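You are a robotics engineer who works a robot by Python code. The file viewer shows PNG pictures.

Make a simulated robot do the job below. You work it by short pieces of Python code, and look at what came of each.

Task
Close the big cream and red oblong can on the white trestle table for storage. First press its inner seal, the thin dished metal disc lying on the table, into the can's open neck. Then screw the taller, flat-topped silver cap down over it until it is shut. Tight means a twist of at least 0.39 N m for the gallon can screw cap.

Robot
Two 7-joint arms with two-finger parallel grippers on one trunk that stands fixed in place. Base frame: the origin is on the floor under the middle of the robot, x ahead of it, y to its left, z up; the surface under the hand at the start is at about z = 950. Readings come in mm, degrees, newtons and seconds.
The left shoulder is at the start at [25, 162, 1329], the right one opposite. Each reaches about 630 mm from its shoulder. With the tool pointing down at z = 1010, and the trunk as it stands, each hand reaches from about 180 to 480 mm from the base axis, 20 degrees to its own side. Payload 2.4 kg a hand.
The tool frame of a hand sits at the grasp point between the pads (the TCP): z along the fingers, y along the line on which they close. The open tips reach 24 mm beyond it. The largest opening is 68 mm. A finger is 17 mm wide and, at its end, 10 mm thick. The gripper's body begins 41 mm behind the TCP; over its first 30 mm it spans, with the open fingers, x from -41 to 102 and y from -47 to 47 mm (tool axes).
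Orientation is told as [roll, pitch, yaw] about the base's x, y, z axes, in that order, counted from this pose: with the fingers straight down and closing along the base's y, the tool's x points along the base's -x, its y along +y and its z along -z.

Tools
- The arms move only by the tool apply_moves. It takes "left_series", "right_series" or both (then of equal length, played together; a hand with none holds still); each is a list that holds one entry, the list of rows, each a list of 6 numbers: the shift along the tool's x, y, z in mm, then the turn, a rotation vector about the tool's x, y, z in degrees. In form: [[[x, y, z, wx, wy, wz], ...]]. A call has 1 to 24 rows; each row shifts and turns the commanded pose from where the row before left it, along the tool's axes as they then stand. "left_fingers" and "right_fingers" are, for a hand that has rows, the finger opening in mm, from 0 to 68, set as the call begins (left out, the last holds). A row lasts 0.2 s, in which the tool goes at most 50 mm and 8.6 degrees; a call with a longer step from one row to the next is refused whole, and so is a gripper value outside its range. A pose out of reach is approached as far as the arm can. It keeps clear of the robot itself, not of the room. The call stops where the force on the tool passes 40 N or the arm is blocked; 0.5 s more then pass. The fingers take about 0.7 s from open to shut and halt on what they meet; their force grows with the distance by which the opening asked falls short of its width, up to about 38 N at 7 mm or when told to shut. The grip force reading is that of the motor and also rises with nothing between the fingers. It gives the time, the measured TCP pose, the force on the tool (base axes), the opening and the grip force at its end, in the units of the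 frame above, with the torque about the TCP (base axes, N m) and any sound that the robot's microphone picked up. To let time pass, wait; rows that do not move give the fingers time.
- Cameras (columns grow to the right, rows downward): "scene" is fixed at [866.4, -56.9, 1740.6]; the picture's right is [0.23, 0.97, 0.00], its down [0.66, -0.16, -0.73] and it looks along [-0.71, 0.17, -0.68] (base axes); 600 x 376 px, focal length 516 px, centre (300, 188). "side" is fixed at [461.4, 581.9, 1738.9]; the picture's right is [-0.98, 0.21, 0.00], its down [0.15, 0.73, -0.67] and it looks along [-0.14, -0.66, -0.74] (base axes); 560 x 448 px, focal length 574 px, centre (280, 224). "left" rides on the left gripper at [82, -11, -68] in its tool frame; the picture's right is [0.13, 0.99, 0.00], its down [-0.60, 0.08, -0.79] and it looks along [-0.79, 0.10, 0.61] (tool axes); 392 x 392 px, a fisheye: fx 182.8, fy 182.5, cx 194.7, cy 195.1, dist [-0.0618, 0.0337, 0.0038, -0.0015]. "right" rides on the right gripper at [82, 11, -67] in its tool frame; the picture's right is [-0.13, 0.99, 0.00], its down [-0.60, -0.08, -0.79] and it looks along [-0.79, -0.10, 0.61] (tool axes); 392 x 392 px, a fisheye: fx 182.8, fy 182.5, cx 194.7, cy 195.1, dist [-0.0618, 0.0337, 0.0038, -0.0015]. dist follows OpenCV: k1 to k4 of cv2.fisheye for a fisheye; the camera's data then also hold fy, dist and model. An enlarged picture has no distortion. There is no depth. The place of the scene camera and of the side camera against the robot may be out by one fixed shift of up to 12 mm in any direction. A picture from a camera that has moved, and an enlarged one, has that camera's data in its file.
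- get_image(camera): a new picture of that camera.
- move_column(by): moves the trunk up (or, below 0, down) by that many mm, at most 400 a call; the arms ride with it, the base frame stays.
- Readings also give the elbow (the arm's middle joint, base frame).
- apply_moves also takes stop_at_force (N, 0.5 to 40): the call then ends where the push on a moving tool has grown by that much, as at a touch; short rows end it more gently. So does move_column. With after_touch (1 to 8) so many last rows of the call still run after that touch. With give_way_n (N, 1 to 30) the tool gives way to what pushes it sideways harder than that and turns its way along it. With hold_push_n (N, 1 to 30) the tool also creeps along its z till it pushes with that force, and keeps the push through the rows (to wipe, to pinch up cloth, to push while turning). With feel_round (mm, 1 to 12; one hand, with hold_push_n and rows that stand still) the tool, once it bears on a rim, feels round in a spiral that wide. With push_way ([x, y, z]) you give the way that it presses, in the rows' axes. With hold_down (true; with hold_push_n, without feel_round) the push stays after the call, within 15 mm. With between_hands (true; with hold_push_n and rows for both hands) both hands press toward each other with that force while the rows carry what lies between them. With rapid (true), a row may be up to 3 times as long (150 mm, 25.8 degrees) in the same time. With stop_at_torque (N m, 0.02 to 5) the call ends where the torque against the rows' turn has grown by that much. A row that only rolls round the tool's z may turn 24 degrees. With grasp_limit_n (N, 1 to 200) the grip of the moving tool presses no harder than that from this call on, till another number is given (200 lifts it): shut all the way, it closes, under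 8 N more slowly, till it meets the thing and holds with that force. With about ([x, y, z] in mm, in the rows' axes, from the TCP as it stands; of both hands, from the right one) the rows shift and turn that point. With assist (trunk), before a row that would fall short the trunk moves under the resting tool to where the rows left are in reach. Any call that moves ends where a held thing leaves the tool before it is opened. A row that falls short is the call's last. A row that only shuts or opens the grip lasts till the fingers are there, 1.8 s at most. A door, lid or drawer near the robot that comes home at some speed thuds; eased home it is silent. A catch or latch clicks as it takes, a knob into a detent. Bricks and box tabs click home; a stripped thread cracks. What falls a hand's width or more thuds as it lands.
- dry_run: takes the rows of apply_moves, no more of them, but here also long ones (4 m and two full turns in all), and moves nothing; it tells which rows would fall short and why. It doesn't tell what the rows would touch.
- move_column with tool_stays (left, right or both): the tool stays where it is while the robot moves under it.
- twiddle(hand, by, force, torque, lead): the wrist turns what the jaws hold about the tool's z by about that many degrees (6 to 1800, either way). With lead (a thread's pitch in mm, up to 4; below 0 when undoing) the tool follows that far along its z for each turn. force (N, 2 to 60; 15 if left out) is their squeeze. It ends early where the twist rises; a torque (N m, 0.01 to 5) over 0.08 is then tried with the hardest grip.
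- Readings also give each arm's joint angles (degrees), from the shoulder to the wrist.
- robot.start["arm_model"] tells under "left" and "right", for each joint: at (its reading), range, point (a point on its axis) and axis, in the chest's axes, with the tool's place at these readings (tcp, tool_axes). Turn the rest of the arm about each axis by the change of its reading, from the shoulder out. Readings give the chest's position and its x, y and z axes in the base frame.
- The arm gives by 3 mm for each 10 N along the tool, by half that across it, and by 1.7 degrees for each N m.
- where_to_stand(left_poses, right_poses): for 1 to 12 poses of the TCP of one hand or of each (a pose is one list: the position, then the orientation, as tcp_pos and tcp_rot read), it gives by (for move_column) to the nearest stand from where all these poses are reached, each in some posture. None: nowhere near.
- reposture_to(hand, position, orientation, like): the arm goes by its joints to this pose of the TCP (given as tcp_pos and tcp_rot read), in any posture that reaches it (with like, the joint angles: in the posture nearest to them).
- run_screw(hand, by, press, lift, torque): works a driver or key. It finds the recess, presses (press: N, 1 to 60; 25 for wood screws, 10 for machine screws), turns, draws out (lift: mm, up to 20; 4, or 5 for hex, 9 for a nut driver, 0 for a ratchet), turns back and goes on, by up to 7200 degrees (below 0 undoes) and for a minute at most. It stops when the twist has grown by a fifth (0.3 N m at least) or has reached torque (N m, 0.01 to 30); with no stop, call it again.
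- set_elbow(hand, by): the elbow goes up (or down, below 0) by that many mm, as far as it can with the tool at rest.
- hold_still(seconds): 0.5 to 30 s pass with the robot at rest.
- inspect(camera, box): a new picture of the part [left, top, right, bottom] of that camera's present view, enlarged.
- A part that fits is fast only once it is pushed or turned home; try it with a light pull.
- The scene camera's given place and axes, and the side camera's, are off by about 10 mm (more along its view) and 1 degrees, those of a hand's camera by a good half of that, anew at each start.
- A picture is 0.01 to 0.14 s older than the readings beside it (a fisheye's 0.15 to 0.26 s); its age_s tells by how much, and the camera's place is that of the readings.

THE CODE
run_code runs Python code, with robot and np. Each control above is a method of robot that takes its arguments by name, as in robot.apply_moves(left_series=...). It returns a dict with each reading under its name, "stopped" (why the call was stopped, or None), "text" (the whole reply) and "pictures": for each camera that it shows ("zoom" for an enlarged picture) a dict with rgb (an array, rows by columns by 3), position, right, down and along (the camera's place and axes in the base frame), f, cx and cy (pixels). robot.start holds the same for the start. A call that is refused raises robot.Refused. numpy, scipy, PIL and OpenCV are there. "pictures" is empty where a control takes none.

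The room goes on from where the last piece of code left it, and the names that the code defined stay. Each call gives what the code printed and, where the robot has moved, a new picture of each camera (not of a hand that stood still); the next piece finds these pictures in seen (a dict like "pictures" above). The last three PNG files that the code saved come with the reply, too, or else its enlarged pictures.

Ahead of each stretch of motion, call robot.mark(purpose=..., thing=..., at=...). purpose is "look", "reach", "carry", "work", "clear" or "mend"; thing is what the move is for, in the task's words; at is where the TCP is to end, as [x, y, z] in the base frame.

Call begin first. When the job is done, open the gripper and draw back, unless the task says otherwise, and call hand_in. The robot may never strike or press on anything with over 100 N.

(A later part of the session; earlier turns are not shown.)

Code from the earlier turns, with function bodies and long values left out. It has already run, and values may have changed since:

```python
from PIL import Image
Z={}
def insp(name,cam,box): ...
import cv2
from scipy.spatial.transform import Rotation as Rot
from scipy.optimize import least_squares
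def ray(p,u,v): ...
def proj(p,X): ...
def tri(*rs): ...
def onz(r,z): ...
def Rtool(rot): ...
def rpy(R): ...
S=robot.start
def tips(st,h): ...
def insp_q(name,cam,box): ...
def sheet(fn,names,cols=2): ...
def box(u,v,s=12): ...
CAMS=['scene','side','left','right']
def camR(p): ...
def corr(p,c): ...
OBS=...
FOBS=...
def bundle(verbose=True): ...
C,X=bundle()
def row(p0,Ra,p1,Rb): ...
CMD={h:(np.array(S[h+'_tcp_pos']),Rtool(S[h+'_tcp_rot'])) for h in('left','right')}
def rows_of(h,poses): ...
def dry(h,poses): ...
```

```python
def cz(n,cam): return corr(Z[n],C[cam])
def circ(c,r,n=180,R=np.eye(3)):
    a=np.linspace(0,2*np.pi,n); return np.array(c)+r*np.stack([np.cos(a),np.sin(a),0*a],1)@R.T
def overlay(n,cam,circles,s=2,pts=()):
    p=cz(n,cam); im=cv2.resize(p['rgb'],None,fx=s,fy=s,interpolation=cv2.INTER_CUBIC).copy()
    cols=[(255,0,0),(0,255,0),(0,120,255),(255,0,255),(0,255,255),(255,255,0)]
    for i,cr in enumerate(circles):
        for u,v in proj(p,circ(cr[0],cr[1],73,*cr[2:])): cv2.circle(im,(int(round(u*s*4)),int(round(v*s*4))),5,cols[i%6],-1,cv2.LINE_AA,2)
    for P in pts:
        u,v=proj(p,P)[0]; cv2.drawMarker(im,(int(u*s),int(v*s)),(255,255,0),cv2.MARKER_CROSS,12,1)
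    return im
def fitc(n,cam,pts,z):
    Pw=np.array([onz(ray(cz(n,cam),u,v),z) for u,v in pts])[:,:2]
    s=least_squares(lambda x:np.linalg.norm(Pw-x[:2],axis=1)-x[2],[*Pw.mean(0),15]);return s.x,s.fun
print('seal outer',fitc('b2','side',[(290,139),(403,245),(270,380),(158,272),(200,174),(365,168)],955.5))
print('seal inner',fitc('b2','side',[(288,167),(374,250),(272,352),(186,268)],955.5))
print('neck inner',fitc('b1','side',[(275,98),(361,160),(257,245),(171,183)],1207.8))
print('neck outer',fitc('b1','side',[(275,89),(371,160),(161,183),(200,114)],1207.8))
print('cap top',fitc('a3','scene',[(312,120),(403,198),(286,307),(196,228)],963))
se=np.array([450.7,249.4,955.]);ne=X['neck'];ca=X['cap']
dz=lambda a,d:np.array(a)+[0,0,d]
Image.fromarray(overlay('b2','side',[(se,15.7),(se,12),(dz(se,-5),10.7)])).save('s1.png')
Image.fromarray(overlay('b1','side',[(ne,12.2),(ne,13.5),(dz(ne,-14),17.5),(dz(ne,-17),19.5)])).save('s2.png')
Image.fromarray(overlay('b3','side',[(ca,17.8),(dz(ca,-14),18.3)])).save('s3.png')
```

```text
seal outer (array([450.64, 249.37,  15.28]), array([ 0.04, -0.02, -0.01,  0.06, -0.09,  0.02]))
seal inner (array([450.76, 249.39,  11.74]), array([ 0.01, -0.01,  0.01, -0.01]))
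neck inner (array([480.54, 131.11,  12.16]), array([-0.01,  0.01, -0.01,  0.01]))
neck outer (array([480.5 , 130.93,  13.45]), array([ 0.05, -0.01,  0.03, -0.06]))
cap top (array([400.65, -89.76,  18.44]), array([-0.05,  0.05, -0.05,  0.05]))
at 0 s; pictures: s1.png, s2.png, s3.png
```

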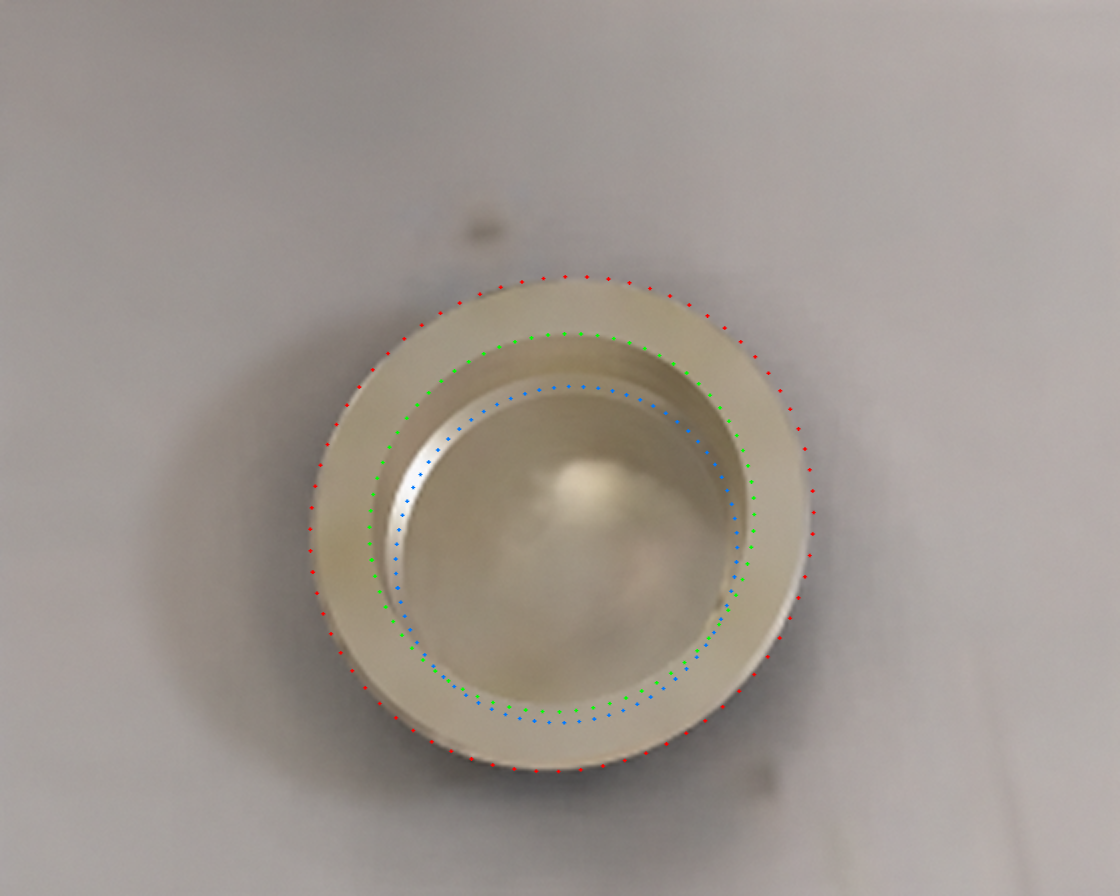

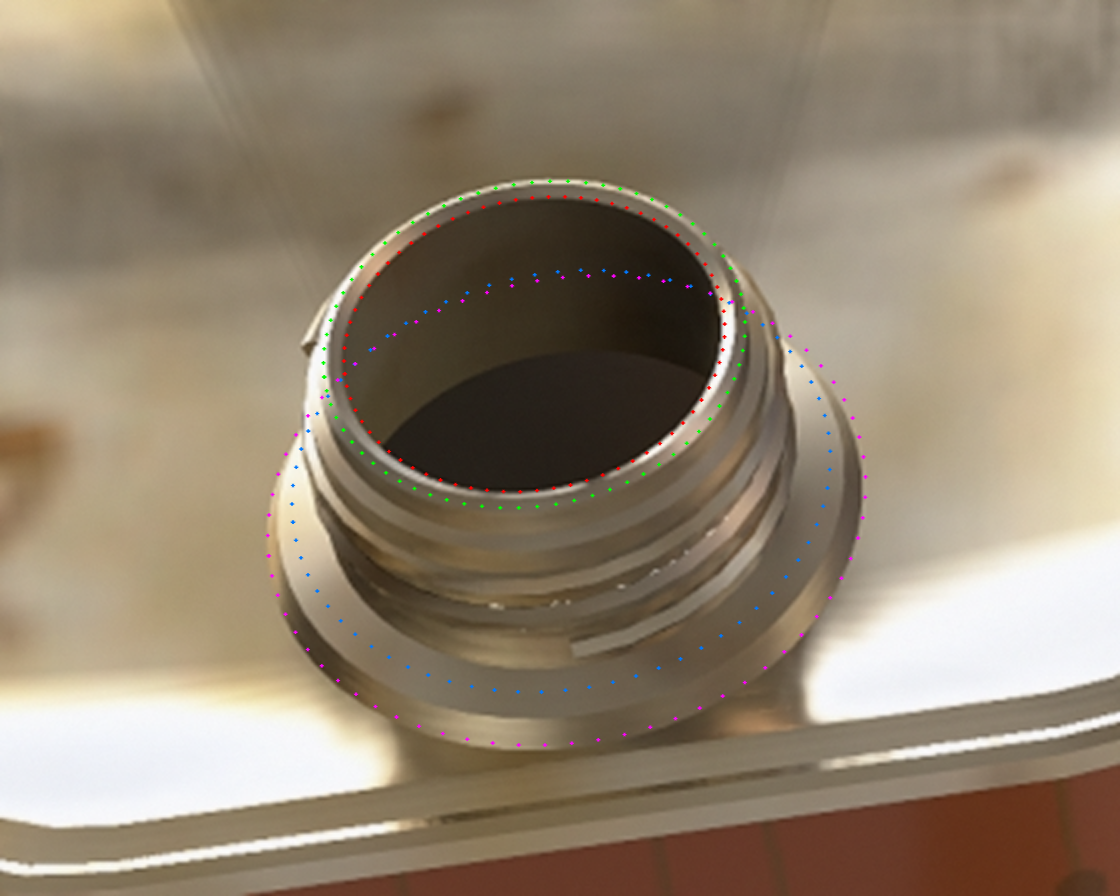

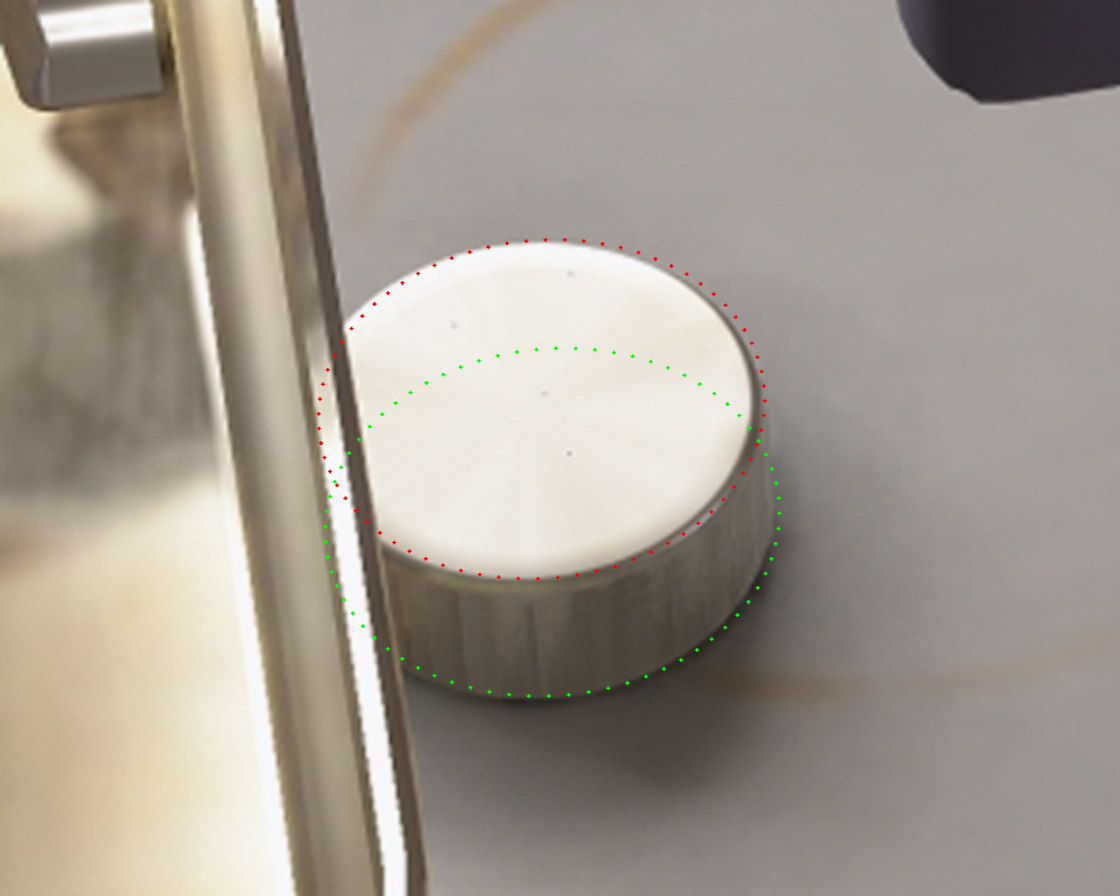

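```python
for z in (1190,1194,1198):
    print(z)
    print(' side',[onz(ray(cz('c1','side'),u,v),z)[:2] for u,v in [(174,80),(177,200),(332,70),(350,180),(230,29),(290,27),(240,236),(300,226)]])
    print(' scene',[onz(ray(cz('c2','scene'),u,v),z)[:2] for u,v in [(200,259),(450,215),(170,65),(370,36),(107,130),(120,210),(460,80),(490,160)]])
print('handle',tri(ray(cz('c1','side'),255,88),ray(cz('c2','scene'),274,115)))
print(dry('left',[[451,249,1240,0,0,25],[451,249,1175,0,0,25],[480.5,131,1210,0,0,25],[480.5,131,1170,0,0,25],[484,131,1170,0,0,25]]))
for x in (486,488,490,492):
    print(x,dry('left',[[451,249,1240,0,0,25],[451,249,1175,0,0,25],[x,131,1210,0,0,25],[x,131,1170,0,0,25]]))
print(dry('right',[[300,-290,1320,0,0,0]]))
```

```text
1190
 side [array([528.91,  23.28]), array([532.25, 124.28]), array([426.14,  36.29]), array([428.53, 130.99]), array([488.89, -17.37]), array([448.49, -10.56]), array([497.63, 158.87]), array([462.47, 159.05])]
 scene [array([527.13,  21.09]), array([530.04, 131.87]), array([421.83,  30.01]), array([425.67, 128.33]), array([452.53,  -5.76]), array([495.8 ,  -7.61]), array([460.84, 161.7 ]), array([506.78, 159.21])]
1194
 side [array([528.4,  27.3]), array([531.72, 127.58]), array([426.37,  40.23]), array([428.75, 134.23]), array([488.67, -13.05]), array([448.57,  -6.29]), array([497.34, 161.91]), array([462.44, 162.09])]
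 scene [array([529.57,  20.55]), array([532.46, 130.53]), array([425.03,  29.4 ]), array([428.84, 127.02]), array([455.5 ,  -6.11]), array([498.46,  -7.94]), array([463.75, 160.14]), array([509.36, 157.67])]
1198
 side [array([527.89,  31.33]), array([531.18, 130.87]), array([426.6 ,  44.16]), array([428.96, 137.48]), array([488.44,  -8.73]), array([448.64,  -2.02]), array([497.06, 164.96]), array([462.41, 165.13])]
 scene [array([532.  ,  20.01]), array([534.87, 129.19]), array([428.23,  28.8 ]), array([432.01, 125.7 ]), array([458.47,  -6.46]), array([501.13,  -8.28]), array([466.66, 158.58]), array([511.94, 156.13])]
handle (array([ 477.31,   65.27, 1213.34]), array([0.8, 0.8]))
every row is in reach
486 every row is in reach
488 every row is in reach
490 every row is in reach
492 left hand would fall short: row 3 (row 3: the arm is stretched; short by 7.0 mm and 0.0 degrees; another posture of the arm reaches the last pose; with assist the robot looks for a place from which the rows are in reach)
every row is in reach
at 0 s; pictures: scene, side
```

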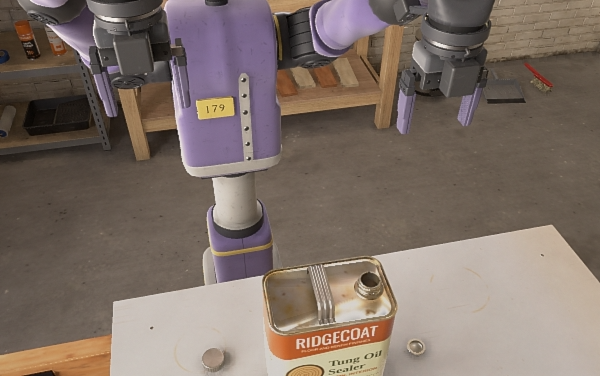

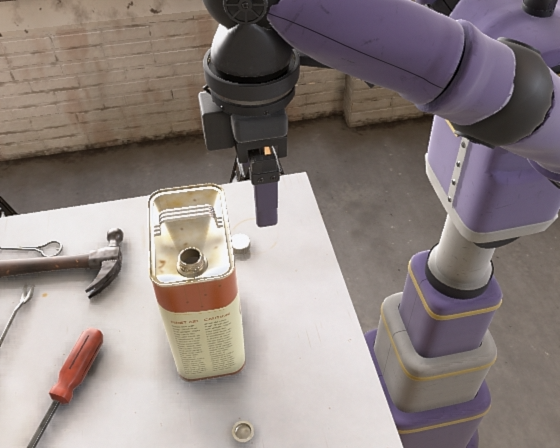

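```python
from scipy.spatial.transform import Slerp
from scipy.interpolate import PchipInterpolator
ST=dict(S)
def show(r,hs=('left',)):
    global ST
    ST={**ST,**{k:v for k,v in r.items() if k not in('pictures',)}}
    print('t',r.get('time'),'stopped',r['stopped'],'chest',r.get('chest position'))
    for h in hs: print(h,r[h+'_tcp_pos'],r[h+'_tcp_rot'],'F',r[h+'_wrist_force'],'T',r[h+'_wrist_torque'],'w',r[h+'_gripper_width'],r[h+'_finger_force'],'q',r[h+'_joint angles'])
    for l in r['text'].split('\n'):
        if not l.startswith(('left_','right_','time','chest','trunk travel')): print('  >',l)
def sync(h): CMD[h]=(np.array(ST[h+'_tcp_pos']),Rtool(ST[h+'_tcp_rot']))
def path(h,wps,n,ease=True):
    p,R=CMD[h]; Ps=np.array([p]+[w[:3] for w in wps],float); Rs=[R]+[Rtool(w[3:]) for w in wps]
    d=[0]
    for i in range(1,len(Ps)):
        d.append(d[-1]+max(np.linalg.norm(Ps[i]-Ps[i-1]),5*np.degrees(Rot.from_matrix(Rs[i-1].T@Rs[i]).magnitude()),1e-3))
    d=np.array(d)/d[-1]; f=PchipInterpolator(d,Ps); sl=Slerp(d,Rot.from_matrix(Rs))
    w=np.ones(n)
    if ease and n>=4:
        w[0]=w[-1]=.35; w[1]=w[-2]=.75
    t=np.clip(np.cumsum(w)/w.sum(),0,1)
    return [(f(u),sl(u).as_matrix()) for u in t]
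def go(n,left=None,right=None,test=False,ease=True,**kw):
    a={};ends={}
    for h,w in(('left',left),('right',right)):
        if w is not None:
            ps=path(h,w,n,ease); a[h+'_series']=[rows_of(h,ps)]; ends[h]=ps[-1]
    t=robot.dry_run(**a)['text']
    if test: 
        print(t,{k:(np.linalg.norm(np.array(v[0])[:,:3],axis=1).max().round(1),np.linalg.norm(np.array(v[0])[:,3:],axis=1).max().round(1)) for k,v in a.items()});return
    if 'every row is in reach' not in t: raise Exception(t)
    r=robot.apply_moves(**a,**kw); show(r,tuple(ends))
    for h in ends:
        if r['stopped']: sync(h)
        else: CMD[h]=ends[h]
    return r
def column(by,**kw):
    r=robot.move_column(by=by,**kw); show(r,('left','right'))
    for h in CMD: CMD[h]=(CMD[h][0]+[0,0,by],CMD[h][1])
    return r
robot.mark(purpose='reach',thing='inner seal',at=[450.7,249.4,975])
go(8,left=[[450.7,249.4,1150,0,0,25]],left_fingers=46)
S1=dict(ST)
r=column(-130)
```

```text
t 2.8 stopped None chest [12.3, 1.9, 1328.0]
left [446.8, 248.9, 1150.3] [0.0, -0.2, 25.3] F [-0.8, -0.5, -0.2] T [-0.01, 0.0, -0.01] w 46.2 0.0 q [105.8, 37.2, -123.5, 61.2, -67.6, 74.5, -137.2]
  > left joints allow a turn about the tool's z of: [30.0, -310.0]
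t 4.9 stopped None chest [20.5, 0.4, 1200.2]
left [447.1, 249.4, 1020.3] [0.0, -0.2, 25.3] F [0.4, -0.6, -0.9] T [0.0, 0.0, 0.0] w 46.2 0.2 q [94.5, 43.2, -94.9, 65.6, -87.7, 86.4, -132.4]
right [353.5, -106.1, 1318.9] [-0.2, 0.1, 0.0] F [-0.1, 0.5, -0.4] T [0.0, 0.02, 0.02] w 67.9 0.1 q [144.8, 19.0, -109.2, 58.0, -48.1, 114.9, -139.9]
at 5 s; pictures: scene, right, left, side
```

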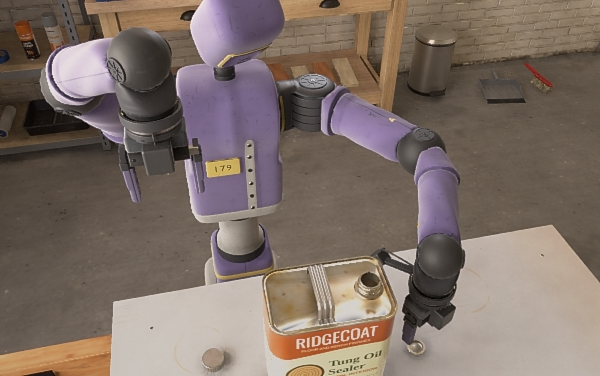

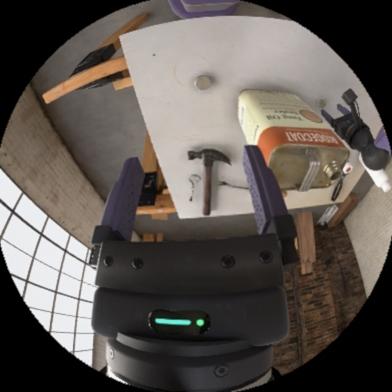

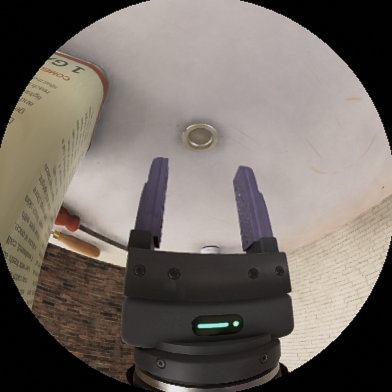

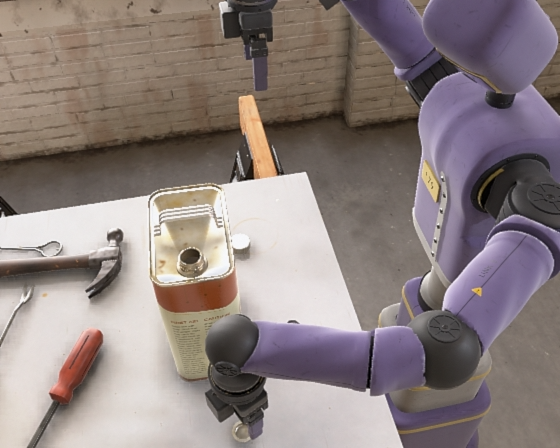

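```python
S2=dict(ST)
insp_q('j1','left',[172,108,228,164]);insp_q('j2','left',[135,130,275,270]);insp_q('j3','scene',[390,315,440,365]);insp_q('j4','side',[215,395,285,448]);insp_q('j5','right',box(203,82,16))
print(S2['chest axes'])
tp=lambda st,h:[np.array(st[h+'_tcp_pos'])+Rtool(st[h+'_tcp_rot'])@np.array([sx*7.8,sy*st[h+'_gripper_width']/2,24]) for sx in(-1,1) for sy in(-1,1)]
Image.fromarray(np.hstack([overlay('j1','left',[(se,15.3),(se,11.74)],pts=[X['t5']]),overlay('j2','left',[],pts=tp(S2,'left'))])).save('s1.png')
Image.fromarray(overlay('j3','scene',[(se,15.3)],pts=tp(S2,'left'))).save('s2.png')
Image.fromarray(overlay('j4','side',[(se,15.3)],pts=tp(S2,'left'))).save('s3.png')
```

```text
[[0.998, -0.0001, -0.0628], [0.0, 1.0, -0.0009], [0.0628, 0.0009, 0.998]]
at 5 s; pictures: s1.png, s2.png, s3.png
```

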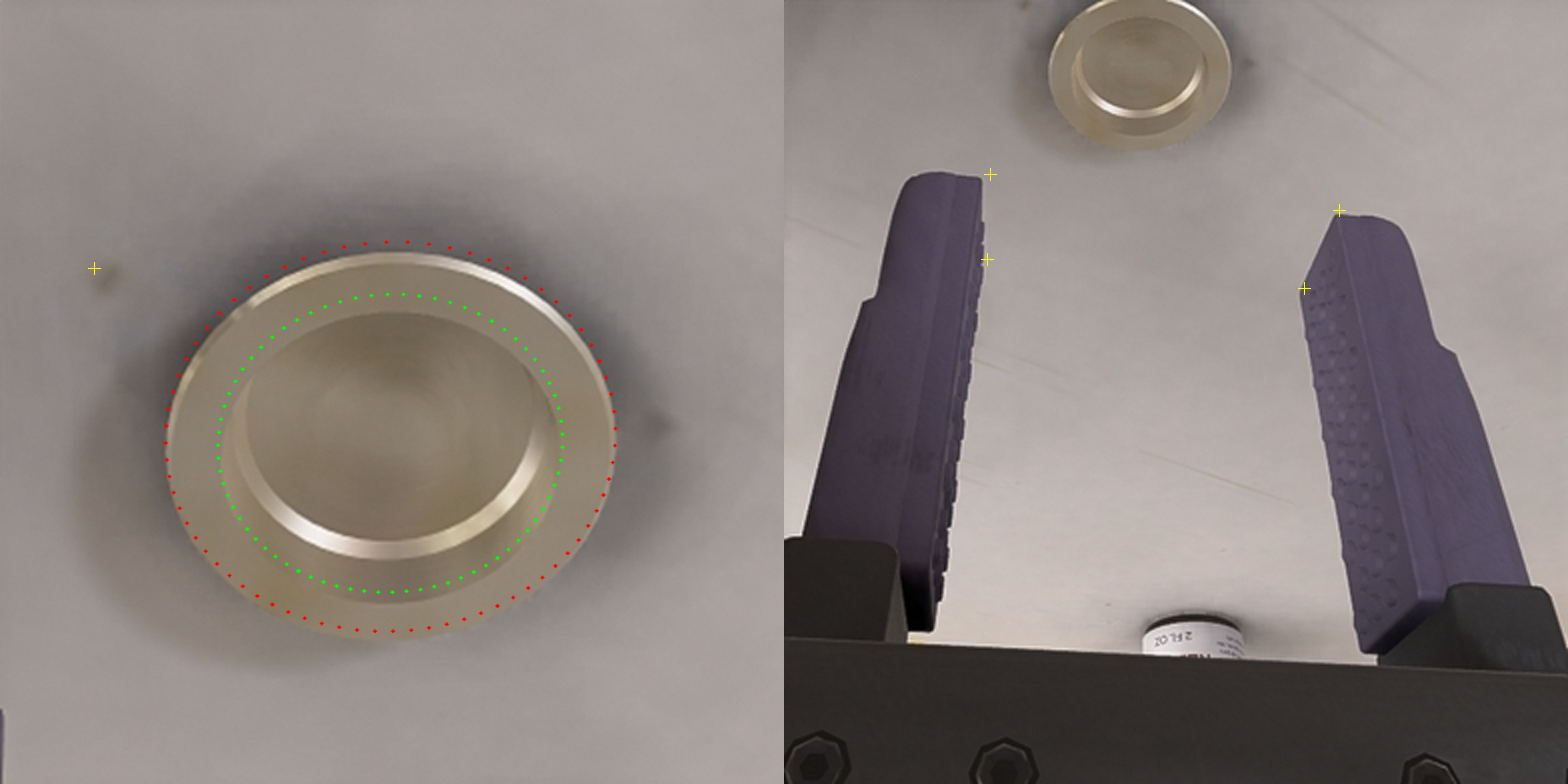

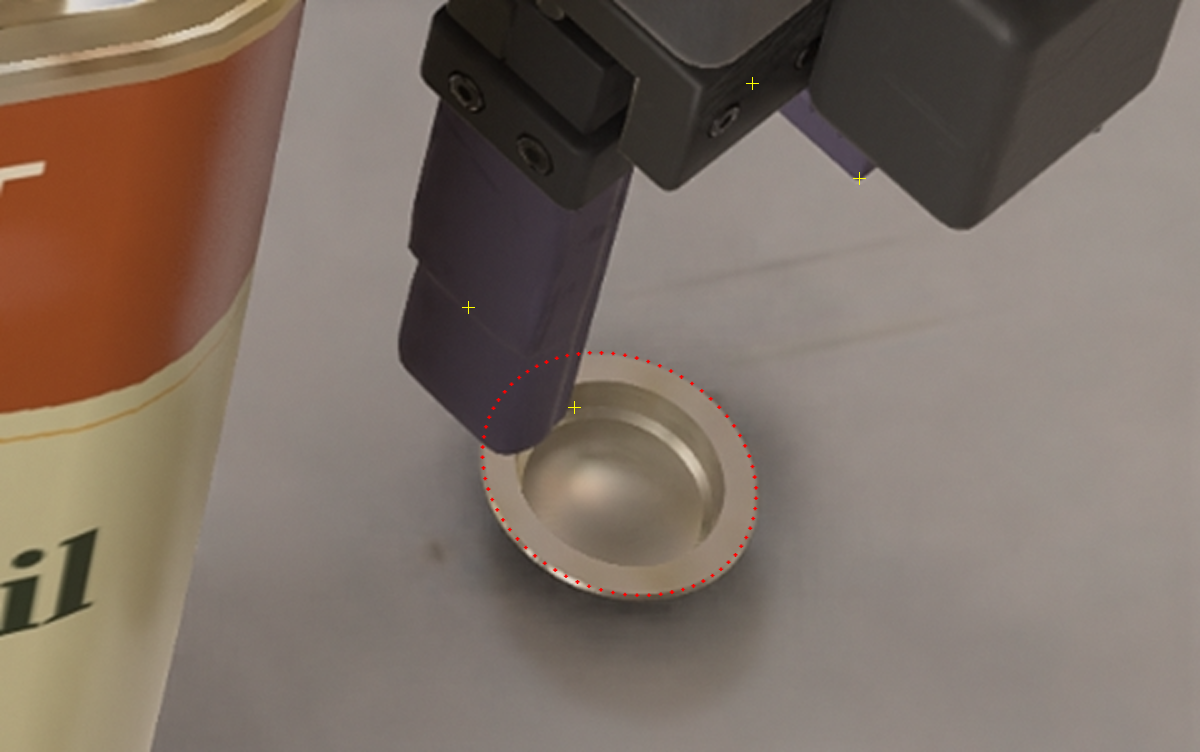

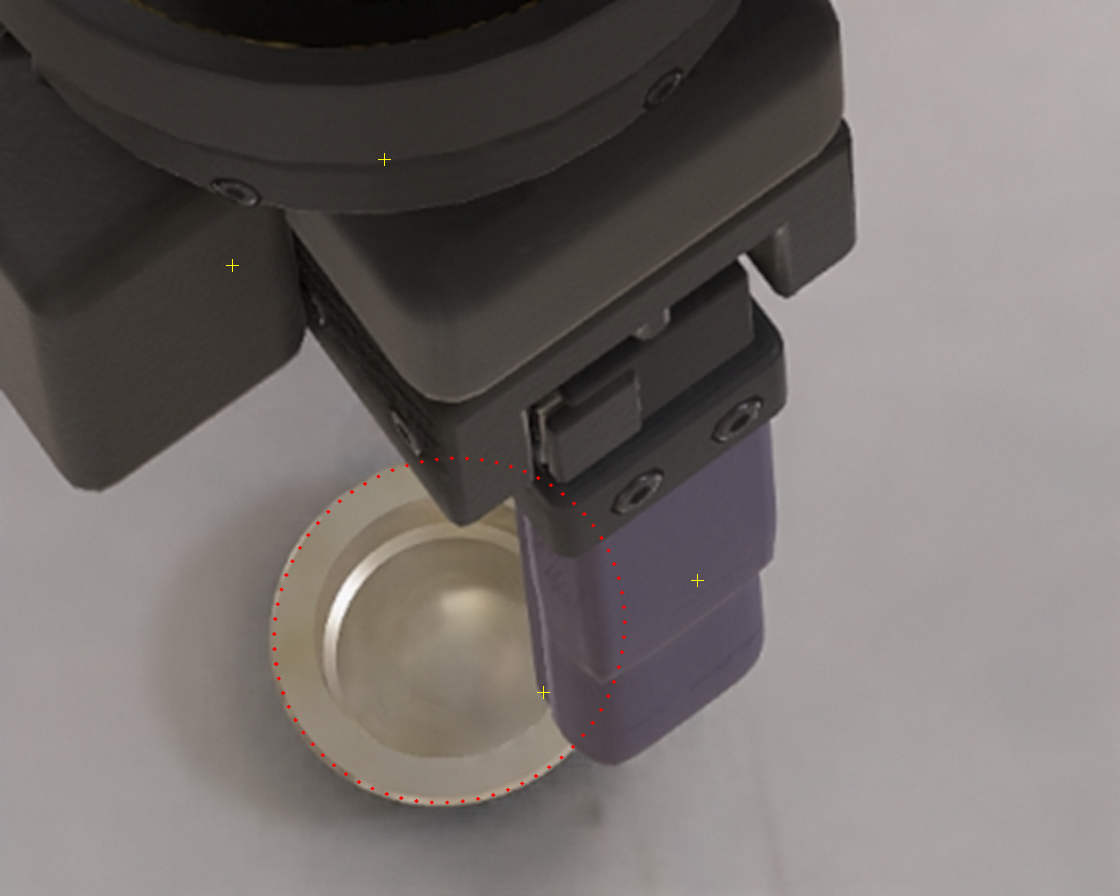

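```python
OBS+=[('j1','left','seal',196,229,2),('j1','left','t5',53.5,139,2)]
print(fitc('j1','left',[(197,156),(282,224),(195,302),(110,229)],956))
FOBS+=[('j2','left',S2,'left',1,-1,99.5,88,1.5),('j2','left',S2,'left',1,1,277.5,106.5,1.5),('j2','left',S2,'left',-1,1,257.5,145,1.5),('j3','scene',S2,'left',-1,1,430,90,3)]
c=fitc('j1','left',[(197,156),(282,224),(195,302),(110,229)],956)[0]
uv=proj(cz('j1','left'),[c[0],c[1],956])[0];print(uv)
OBS[-2]=('j1','left','seal',uv[0],uv[1],2)
C,X=bundle()
for z in (955,956,957): print(z,fitc('j1','left',[(197,156),(282,224),(195,302),(110,229)],z)[0],fitc('b2','side',[(288,167),(374,250),(272,352),(186,268)],z)[0])
Image.fromarray(overlay('j5','right',[(X['cap'],17.8),(dz(X['cap'],-14),18.3)])).save('s1.png')
```

```text
(array([451.02, 249.78,  11.63]), array([-0.08,  0.07, -0.07,  0.07]))
[195.87 233.49]
cost 40.73534788392125 74 zt 949.8264436103447 1.0339995416490984 fw 7.852678690061692
scene [ 1.8  -4.23 -0.43  0.75  0.04 -0.52] [1.4  1.34 0.88 0.11 0.11 0.07]
side [ 2.86 -5.24 -0.96  0.04 -0.62  0.21] [1.42 1.6  1.65 0.11 0.11 0.11]
left [-5.96 -6.09  1.94 -0.23 -0.07 -0.17] [0.22 0.18 0.4  0.05 0.08 0.08]
right [2.47 3.36 7.07 0.55 0.1  0.27] [0.23 0.24 0.42 0.08 0.08 0.07]
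blue [ 943.35 -338.42  933.19] [3.66 2.2  2.8 ]
cap [400.52 -88.99 963.51] [0.7  0.47 1.03]
neck [ 480.41  131.53 1207.9 ] [0.33 0.3  0.45]
seal [450.91 250.03 955.48] [0.43 0.37 0.74]
t1 [ 239.32 -255.51  949.76] [0.92 0.78 1.2 ]
t2 [240.47 648.22 949.78] [0.96 1.41 1.22]
t3 [ 994.95 -255.47  949.82] [2.61 1.33 1.23]
t4 [740.57 331.24 949.96] [1.46 1.15 1.22]
t5 [452.74 228.16 949.81] [0.44 0.33 0.79]
wc [790.07 408.5  973.42] [2.92 2.25 3.03]
[ 0.44  0.45  0.48  0.26 -0.66  0.14  0.32  0.06 -0.16 -0.48 -0.1  -0.    0.07  0.77  0.1   0.89  0.24 -0.12 -0.37  0.4  -0.09 -0.12 -0.49  0.08  0.37  0.26
  0.18 -0.49 -0.12  0.04 -0.23  0.03  0.32  0.35  0.02  0.01 -0.01 -0.01  0.01 -0.05  0.    0.05  0.51 -0.1  -0.46 -0.02  0.61  0.1  -0.12 -0.01  0.66 -0.42
  0.18 -0.97  0.    0.03  0.   -0.02  0.35 -0.72 -0.97  0.11  0.67 -0.03 -0.62  0.12 -0.05  0.87  0.07 -0.52 -0.14 -0.5  -1.23 -0.6  -0.22  0.46 -0.01  1.66
 -1.08  0.06 -0.1  -0.4   0.43 -0.41  0.07  0.2  -0.48 -0.57 -0.1   1.86  2.09 -0.17 -0.16 -0.69  1.33 -0.19 -0.93  0.23 -0.22 -1.1 ]
955 [451.43 250.28  11.73] [450.83 249.66  11.75]
956 [450.85 249.87  11.64] [450.84 250.08  11.73]
957 [450.28 249.46  11.55] [450.85 250.5   11.72]
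at 5 s; pictures: s1.png
```

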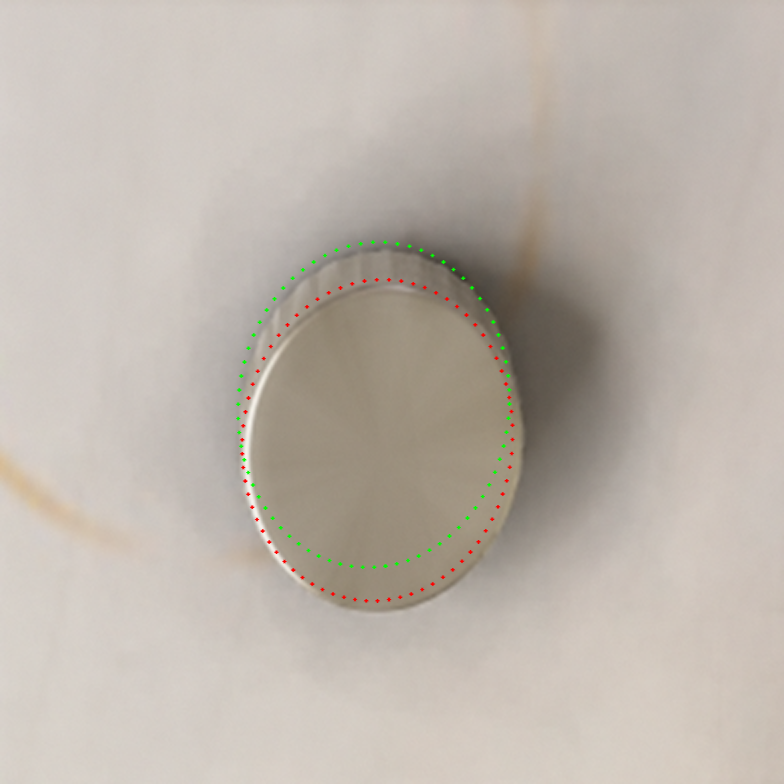

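```python
sync('left')
robot.mark(purpose='reach',thing='inner seal',at=[450.9,250,975.3])
r=go(7,left=[[450.9,250,995,0,0,25],[450.9,250,975.3,0,0,25]],stop_at_force=5)
S3=dict(ST)
se=np.array([450.85,250,956.])
insp_q('k1','left',[145,125,265,245]);insp_q('k2','scene',[390,315,440,365])
Image.fromarray(overlay('k1','left',[(se,15.3),(se,11.7)],pts=tp(S3,'left'))).save('s1.png')
Image.fromarray(overlay('k2','scene',[(se,15.3)],pts=tp(S3,'left'))).save('s2.png')
```

```text
t 7.3 stopped None chest [20.8, 0.4, 1200.1]
left [451.2, 249.7, 975.2] [0.0, 0.2, 24.7] F [0.2, 0.4, -0.5] T [-0.01, 0.01, 0.0] w 46.2 0.0 q [88.5, 40.7, -95.7, 60.7, -89.0, 80.3, -135.2]
  > left joints allow a turn about the tool's z of: [30.0, -310.0]
at 7 s; pictures: scene, left, side, s1.png, s2.png
```

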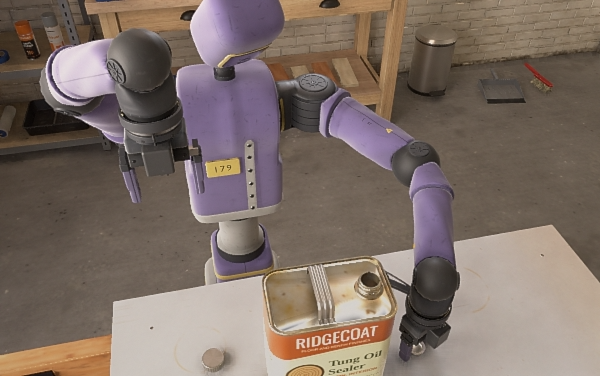

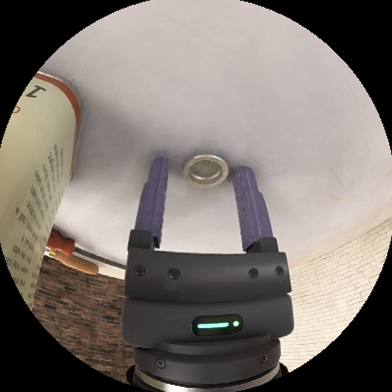

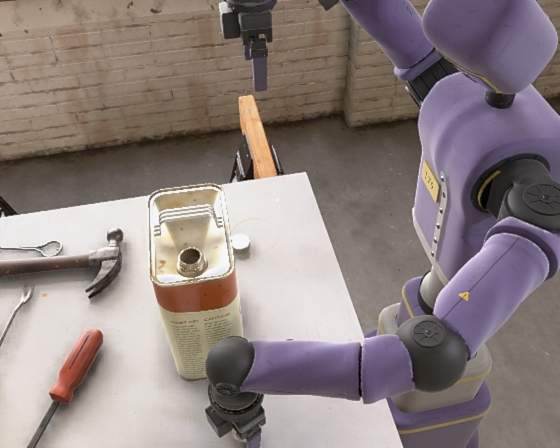

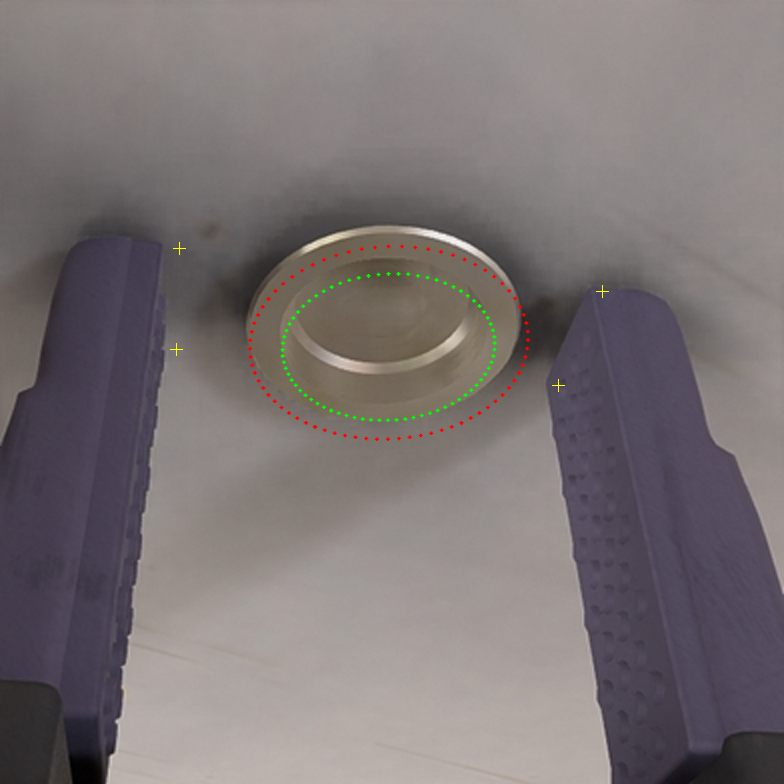

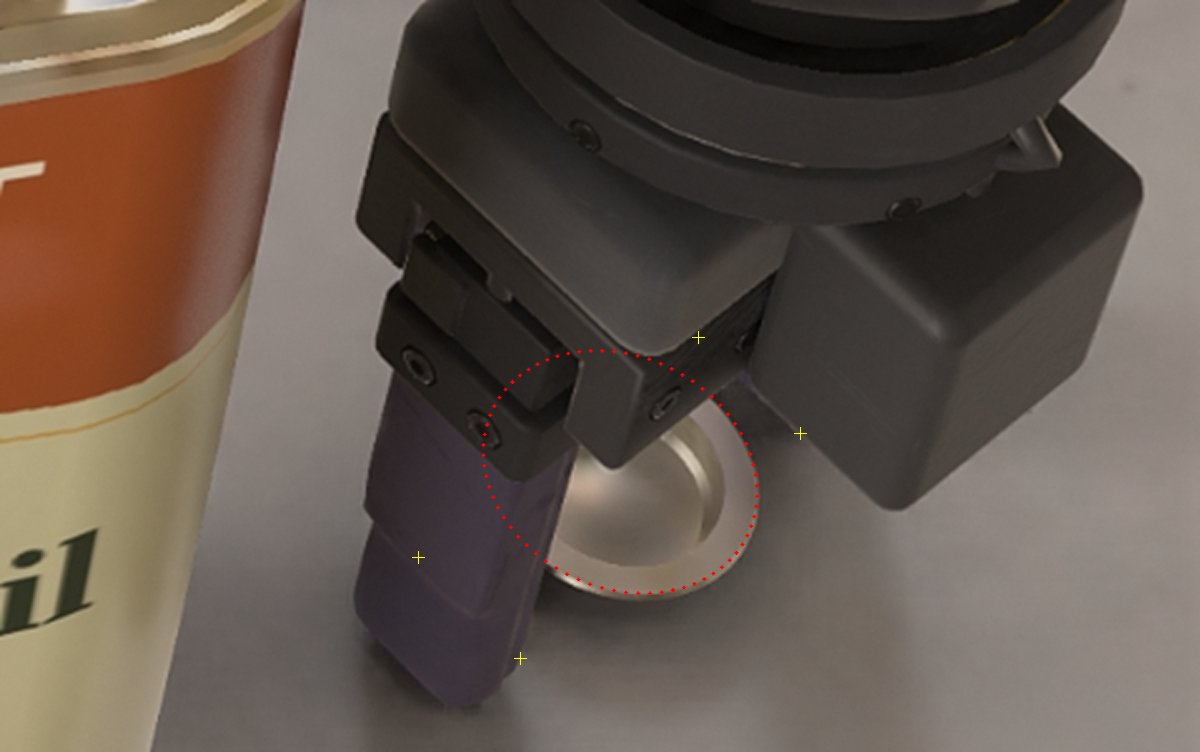

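```python
for n,st in(('g1',S),('j2',S2),('k1',S3)):
    R=Rtool(st['left_tcp_rot']);p=Z[n]
    print(n,R.T@(p['position']-st['left_tcp_pos']),np.degrees(Rot.from_matrix(R.T@camR(p)).as_rotvec()))
# camera in the tool frame: mean of these
Tp=np.mean([Rtool(st['left_tcp_rot']).T@(Z[n]['position']-st['left_tcp_pos']) for n,st in(('g1',S),('j2',S2),('k1',S3))],0)
TRm=Rot.from_matrix([Rtool(st['left_tcp_rot']).T@camR(Z[n]) for n,st in(('g1',S),('j2',S2),('k1',S3))]).mean().as_matrix()
def toolcam(n,c=None):
    q=dict(Z[n]);q['position']=Tp;q['right'],q['down'],q['along']=TRm.T
    return corr(q,CT if c is None else c)
FO=[(o[0],o[2],*o[4:]) for o in FOBS if o[1]=='left']
def res(x):
    r=[]
    for z,st,sx,sy,u,v,s in FO: r+=list((proj(toolcam(z,x[:6]),[sx*x[6],sy*(st['left_gripper_width']/2+x[7]),24])[0]-[u,v])/s)
    r+=list((x[:3]-C['left'][:3])/1.)+list((x[3:6]-C['left'][3:])/.15)+[(x[6]-8)/.5,x[7]/.5]
    return r
s=least_squares(res,[*C['left'],8,0]);CT=s.x[:6];print(s.x,s.fun)
def fit_tool(n,pts,z):
    Pw=np.array([onz(ray(toolcam(n),u,v),z) for u,v in pts])[:,:2]
    s=least_squares(lambda x:np.linalg.norm(Pw-x[:2],axis=1)-x[2],[*Pw.mean(0),15]);return s.x,s.fun
insp_q('k3','left',[175,140,235,200])
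im=cv2.resize(Z['k3']['rgb'],None,fx=2,fy=2,interpolation=cv2.INTER_CUBIC).astype(float)
Image.fromarray(np.clip((im-125)*2.2+128,0,255).astype(np.uint8)).save('s1.png')
```

```text
g1 [ 83.48 -10.45 -69.2 ] [-42.79 -37.46  76.28]
j2 [ 83.17 -11.01 -69.19] [-42.77 -37.57  76.37]
k1 [ 83.66 -11.71 -68.01] [-42.8  -37.83  76.25]
[-5.38 -5.9   1.69 -0.24 -0.02 -0.22  7.91  0.14] [-0.03 -0.17  0.08  1.54  0.26 -0.18  0.93 -0.4   0.16  0.1  -1.54 -0.15 -0.06  0.41  0.57  0.19 -0.25 -0.09  0.37 -0.36 -0.17  0.28]
at 7 s; pictures: s1.png
```

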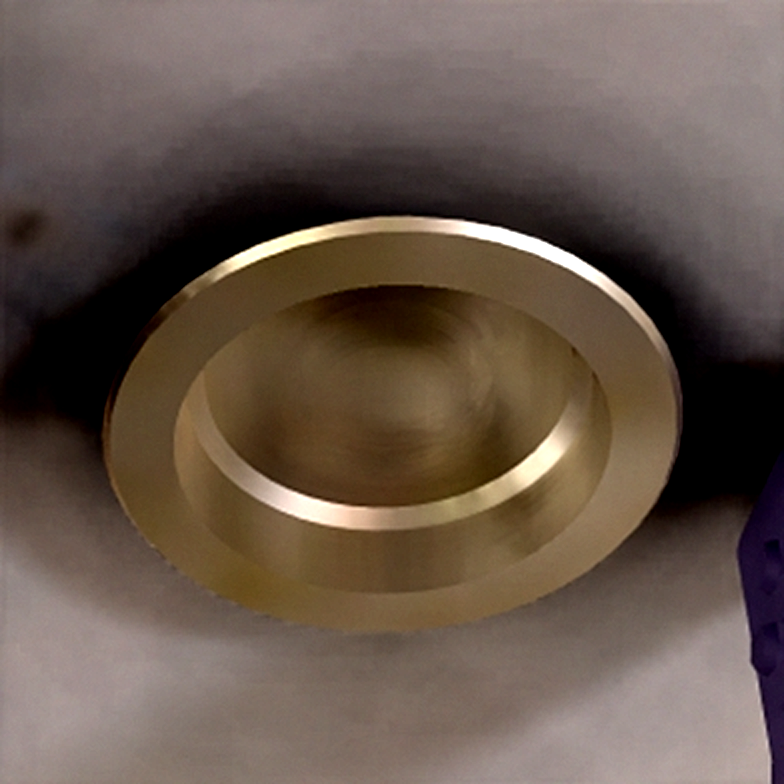

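```python
pin=np.array([(397,285),(611,430),(390,594),(174,442),(250,324),(550,331)])/2
for z in (18,19,20,21,22): print(z,fit_tool('k3',pin,z))
for z in (954,955,956,957): print(z,fitc('k3','left',pin,z)[0])
def pose_from_cam(n):
    R=camR(Z[n])@TRm.T; return Z[n]['position']-R@Tp,rpy(R)
for n,st in(('g1',S),('j2',S2),('k1',S3)): print(pose_from_cam(n),st['left_tcp_pos'],st['left_tcp_rot'])
```

```text
18 (array([ 3.  ,  0.82, 11.18]), array([ 0.04,  0.03,  0.04, -0.11,  0.11, -0.1 ]))
19 (array([ 1.99,  1.04, 11.32]), array([ 0.04,  0.03,  0.04, -0.11,  0.11, -0.11]))
20 (array([ 0.98,  1.26, 11.45]), array([ 0.04,  0.03,  0.04, -0.11,  0.11, -0.11]))
21 (array([-0.03,  1.47, 11.59]), array([ 0.04,  0.03,  0.04, -0.11,  0.11, -0.11]))
22 (array([-1.05,  1.69, 11.73]), array([ 0.04,  0.03,  0.04, -0.11,  0.11, -0.11]))
954 [450.77 249.26  11.49]
955 [449.95 248.65  11.35]
956 [449.12 248.03  11.21]
957 [448.29 247.42  11.07]
(array([ 406.02,  219.01, 1409.97]), array([ 0.07,  0.1 , -0.02])) [406.2, 218.2, 1409.7] [0.0, 0.0, -0.1]
(array([ 447.28,  249.52, 1020.62]), array([ 0.04, -0.15, 25.26])) [447.1, 249.4, 1020.3] [0.0, -0.2, 25.3]
(array([451.52, 248.92, 974.62]), array([-0.1 ,  0.04, 24.65])) [451.2, 249.7, 975.2] [0.0, 0.2, 24.7]
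at 7 s; pictures: none, as the robot has not moved
```

```python
Z6=[0,0,0,0,0,0]
r=robot.apply_moves(left_series=[[[0.3,1.0,0.8,0,0,0],Z6,Z6,Z6,Z6]],left_fingers=0,grasp_limit_n=13);show(r)
S4=dict(ST)
def enh(n,fn,g=2.,s=2):
    im=cv2.resize(Z[n]['rgb'],None,fx=s,fy=s,interpolation=cv2.INTER_CUBIC).astype(float)
    Image.fromarray(np.clip((im-np.median(im))*g+135,0,255).astype(np.uint8)).save(fn)
insp_q('l1','left',[170,135,240,205]);enh('l1','s1.png')
```

```text
t 8.8 stopped None chest [20.7, 0.4, 1200.1]
left [450.1, 248.9, 974.5] [0.0, 0.5, 24.5] F [0.0, 0.3, 0.0] T [0.02, 0.05, -0.01] w 30.7 10.4 q [88.4, 40.9, -95.6, 60.8, -88.8, 80.5, -135.4]
  > left joints allow a turn about the tool's z of: [30.0, -310.0]
at 9 s; pictures: scene, left, side, s1.png
```

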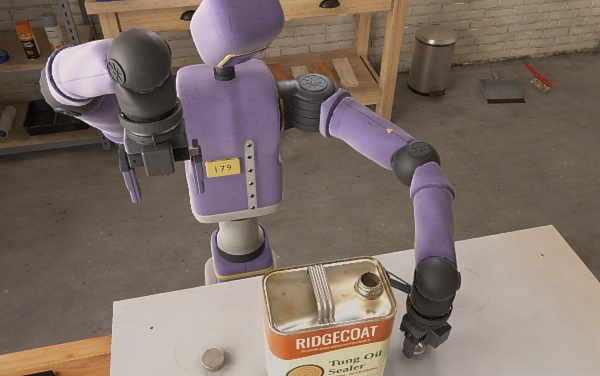

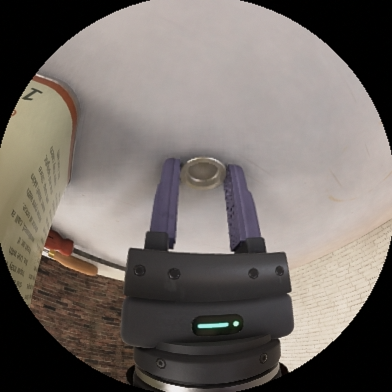

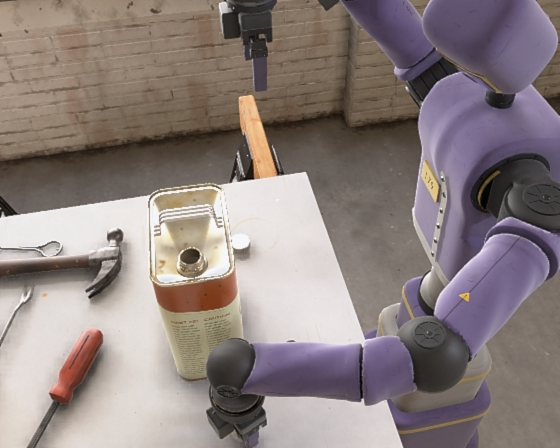

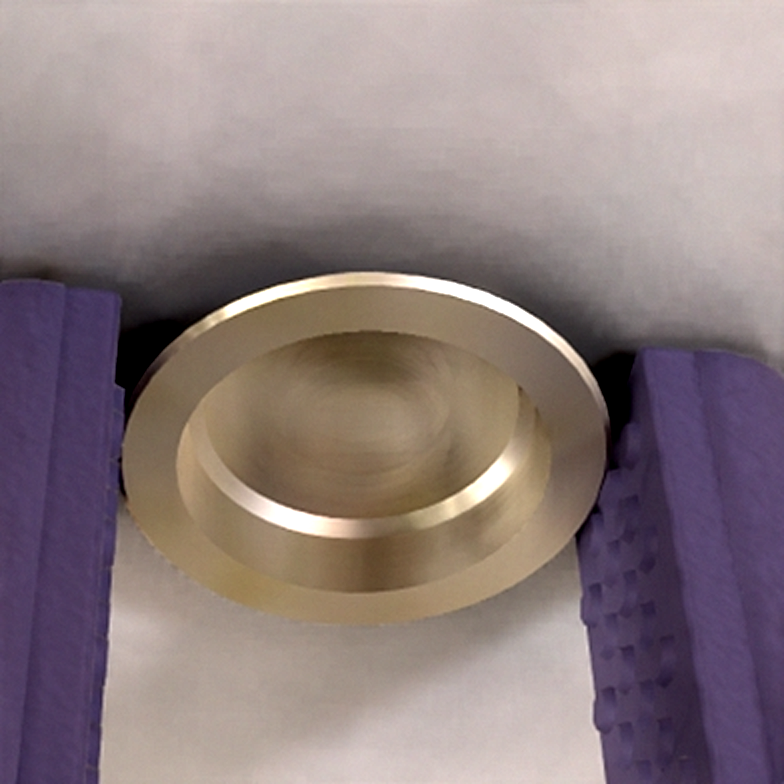

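```python
pin=np.array([(368,331),(551,452),(362,594),(176,468)])/2
for z in (19,20,21): print(z,fit_tool('l1',pin,z))
robot.mark(purpose='carry',thing='inner seal',at=[480.4,131.5,1246])
column(160); sync('left')
W=[[452,245,1215,0,0,25],[462,200,1254,0,0,25],[476,145,1254,0,0,25],[480.4,131.5,1246,0,0,25]]
go(9,left=W,test=True)
go(9,left=W)
S5=dict(ST)
insp_q('m1','left',[170,135,240,205]);enh('m1','s1.png',1.3)
insp_q('m2','scene',[335,245,405,305]);insp_q('m3','side',[155,225,225,281])
ne=X['neck']
Image.fromarray(overlay('m2','scene',[(ne,12.15)],pts=tp(S5,'left'))).save('s2.png')
Image.fromarray(overlay('m3','side',[(ne,12.15)],pts=tp(S5,'left'))).save('s3.png')
```

```text
19 (array([-0.42, -0.05, 11.65]), array([ 0.08, -0.07,  0.06, -0.07]))
20 (array([-1.46,  0.15, 11.79]), array([ 0.08, -0.07,  0.07, -0.07]))
21 (array([-2.5 ,  0.35, 11.94]), array([ 0.08, -0.07,  0.07, -0.07]))
t 11.1 stopped None chest [10.3, 0.7, 1358.3]
left [451.2, 250.1, 1133.7] [0.0, 0.0, 24.7] F [0.2, -0.7, 0.6] T [0.02, 0.0, 0.02] w 30.5 11.1 q [81.2, 37.8, -85.6, 54.8, -95.4, 84.0, -138.4]
right [354.6, -105.4, 1478.6] [-0.1, 0.2, 0.0] F [-0.2, 1.3, -0.7] T [0.02, 0.0, -0.01] w 67.9 0.1 q [141.6, 16.3, -111.8, 52.8, -47.7, 115.0, -143.5]
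every row is in reach {'left_series': (np.float64(33.7), np.float64(0.1))}
t 13.5 stopped None chest [10.4, -0.8, 1359.4]
left [482.2, 129.9, 1248.0] [-0.1, 0.1, 25.1] F [0.5, 0.0, 0.1] T [0.03, 0.02, 0.01] w 30.5 11.2 q [96.4, 11.5, -83.7, 32.5, -93.3, 98.5, -133.8]
  > left joints allow a turn about the tool's z of: [30.0, -310.0]
at 14 s; pictures: scene, right, left, side, s1.png, s2.png, s3.png
```

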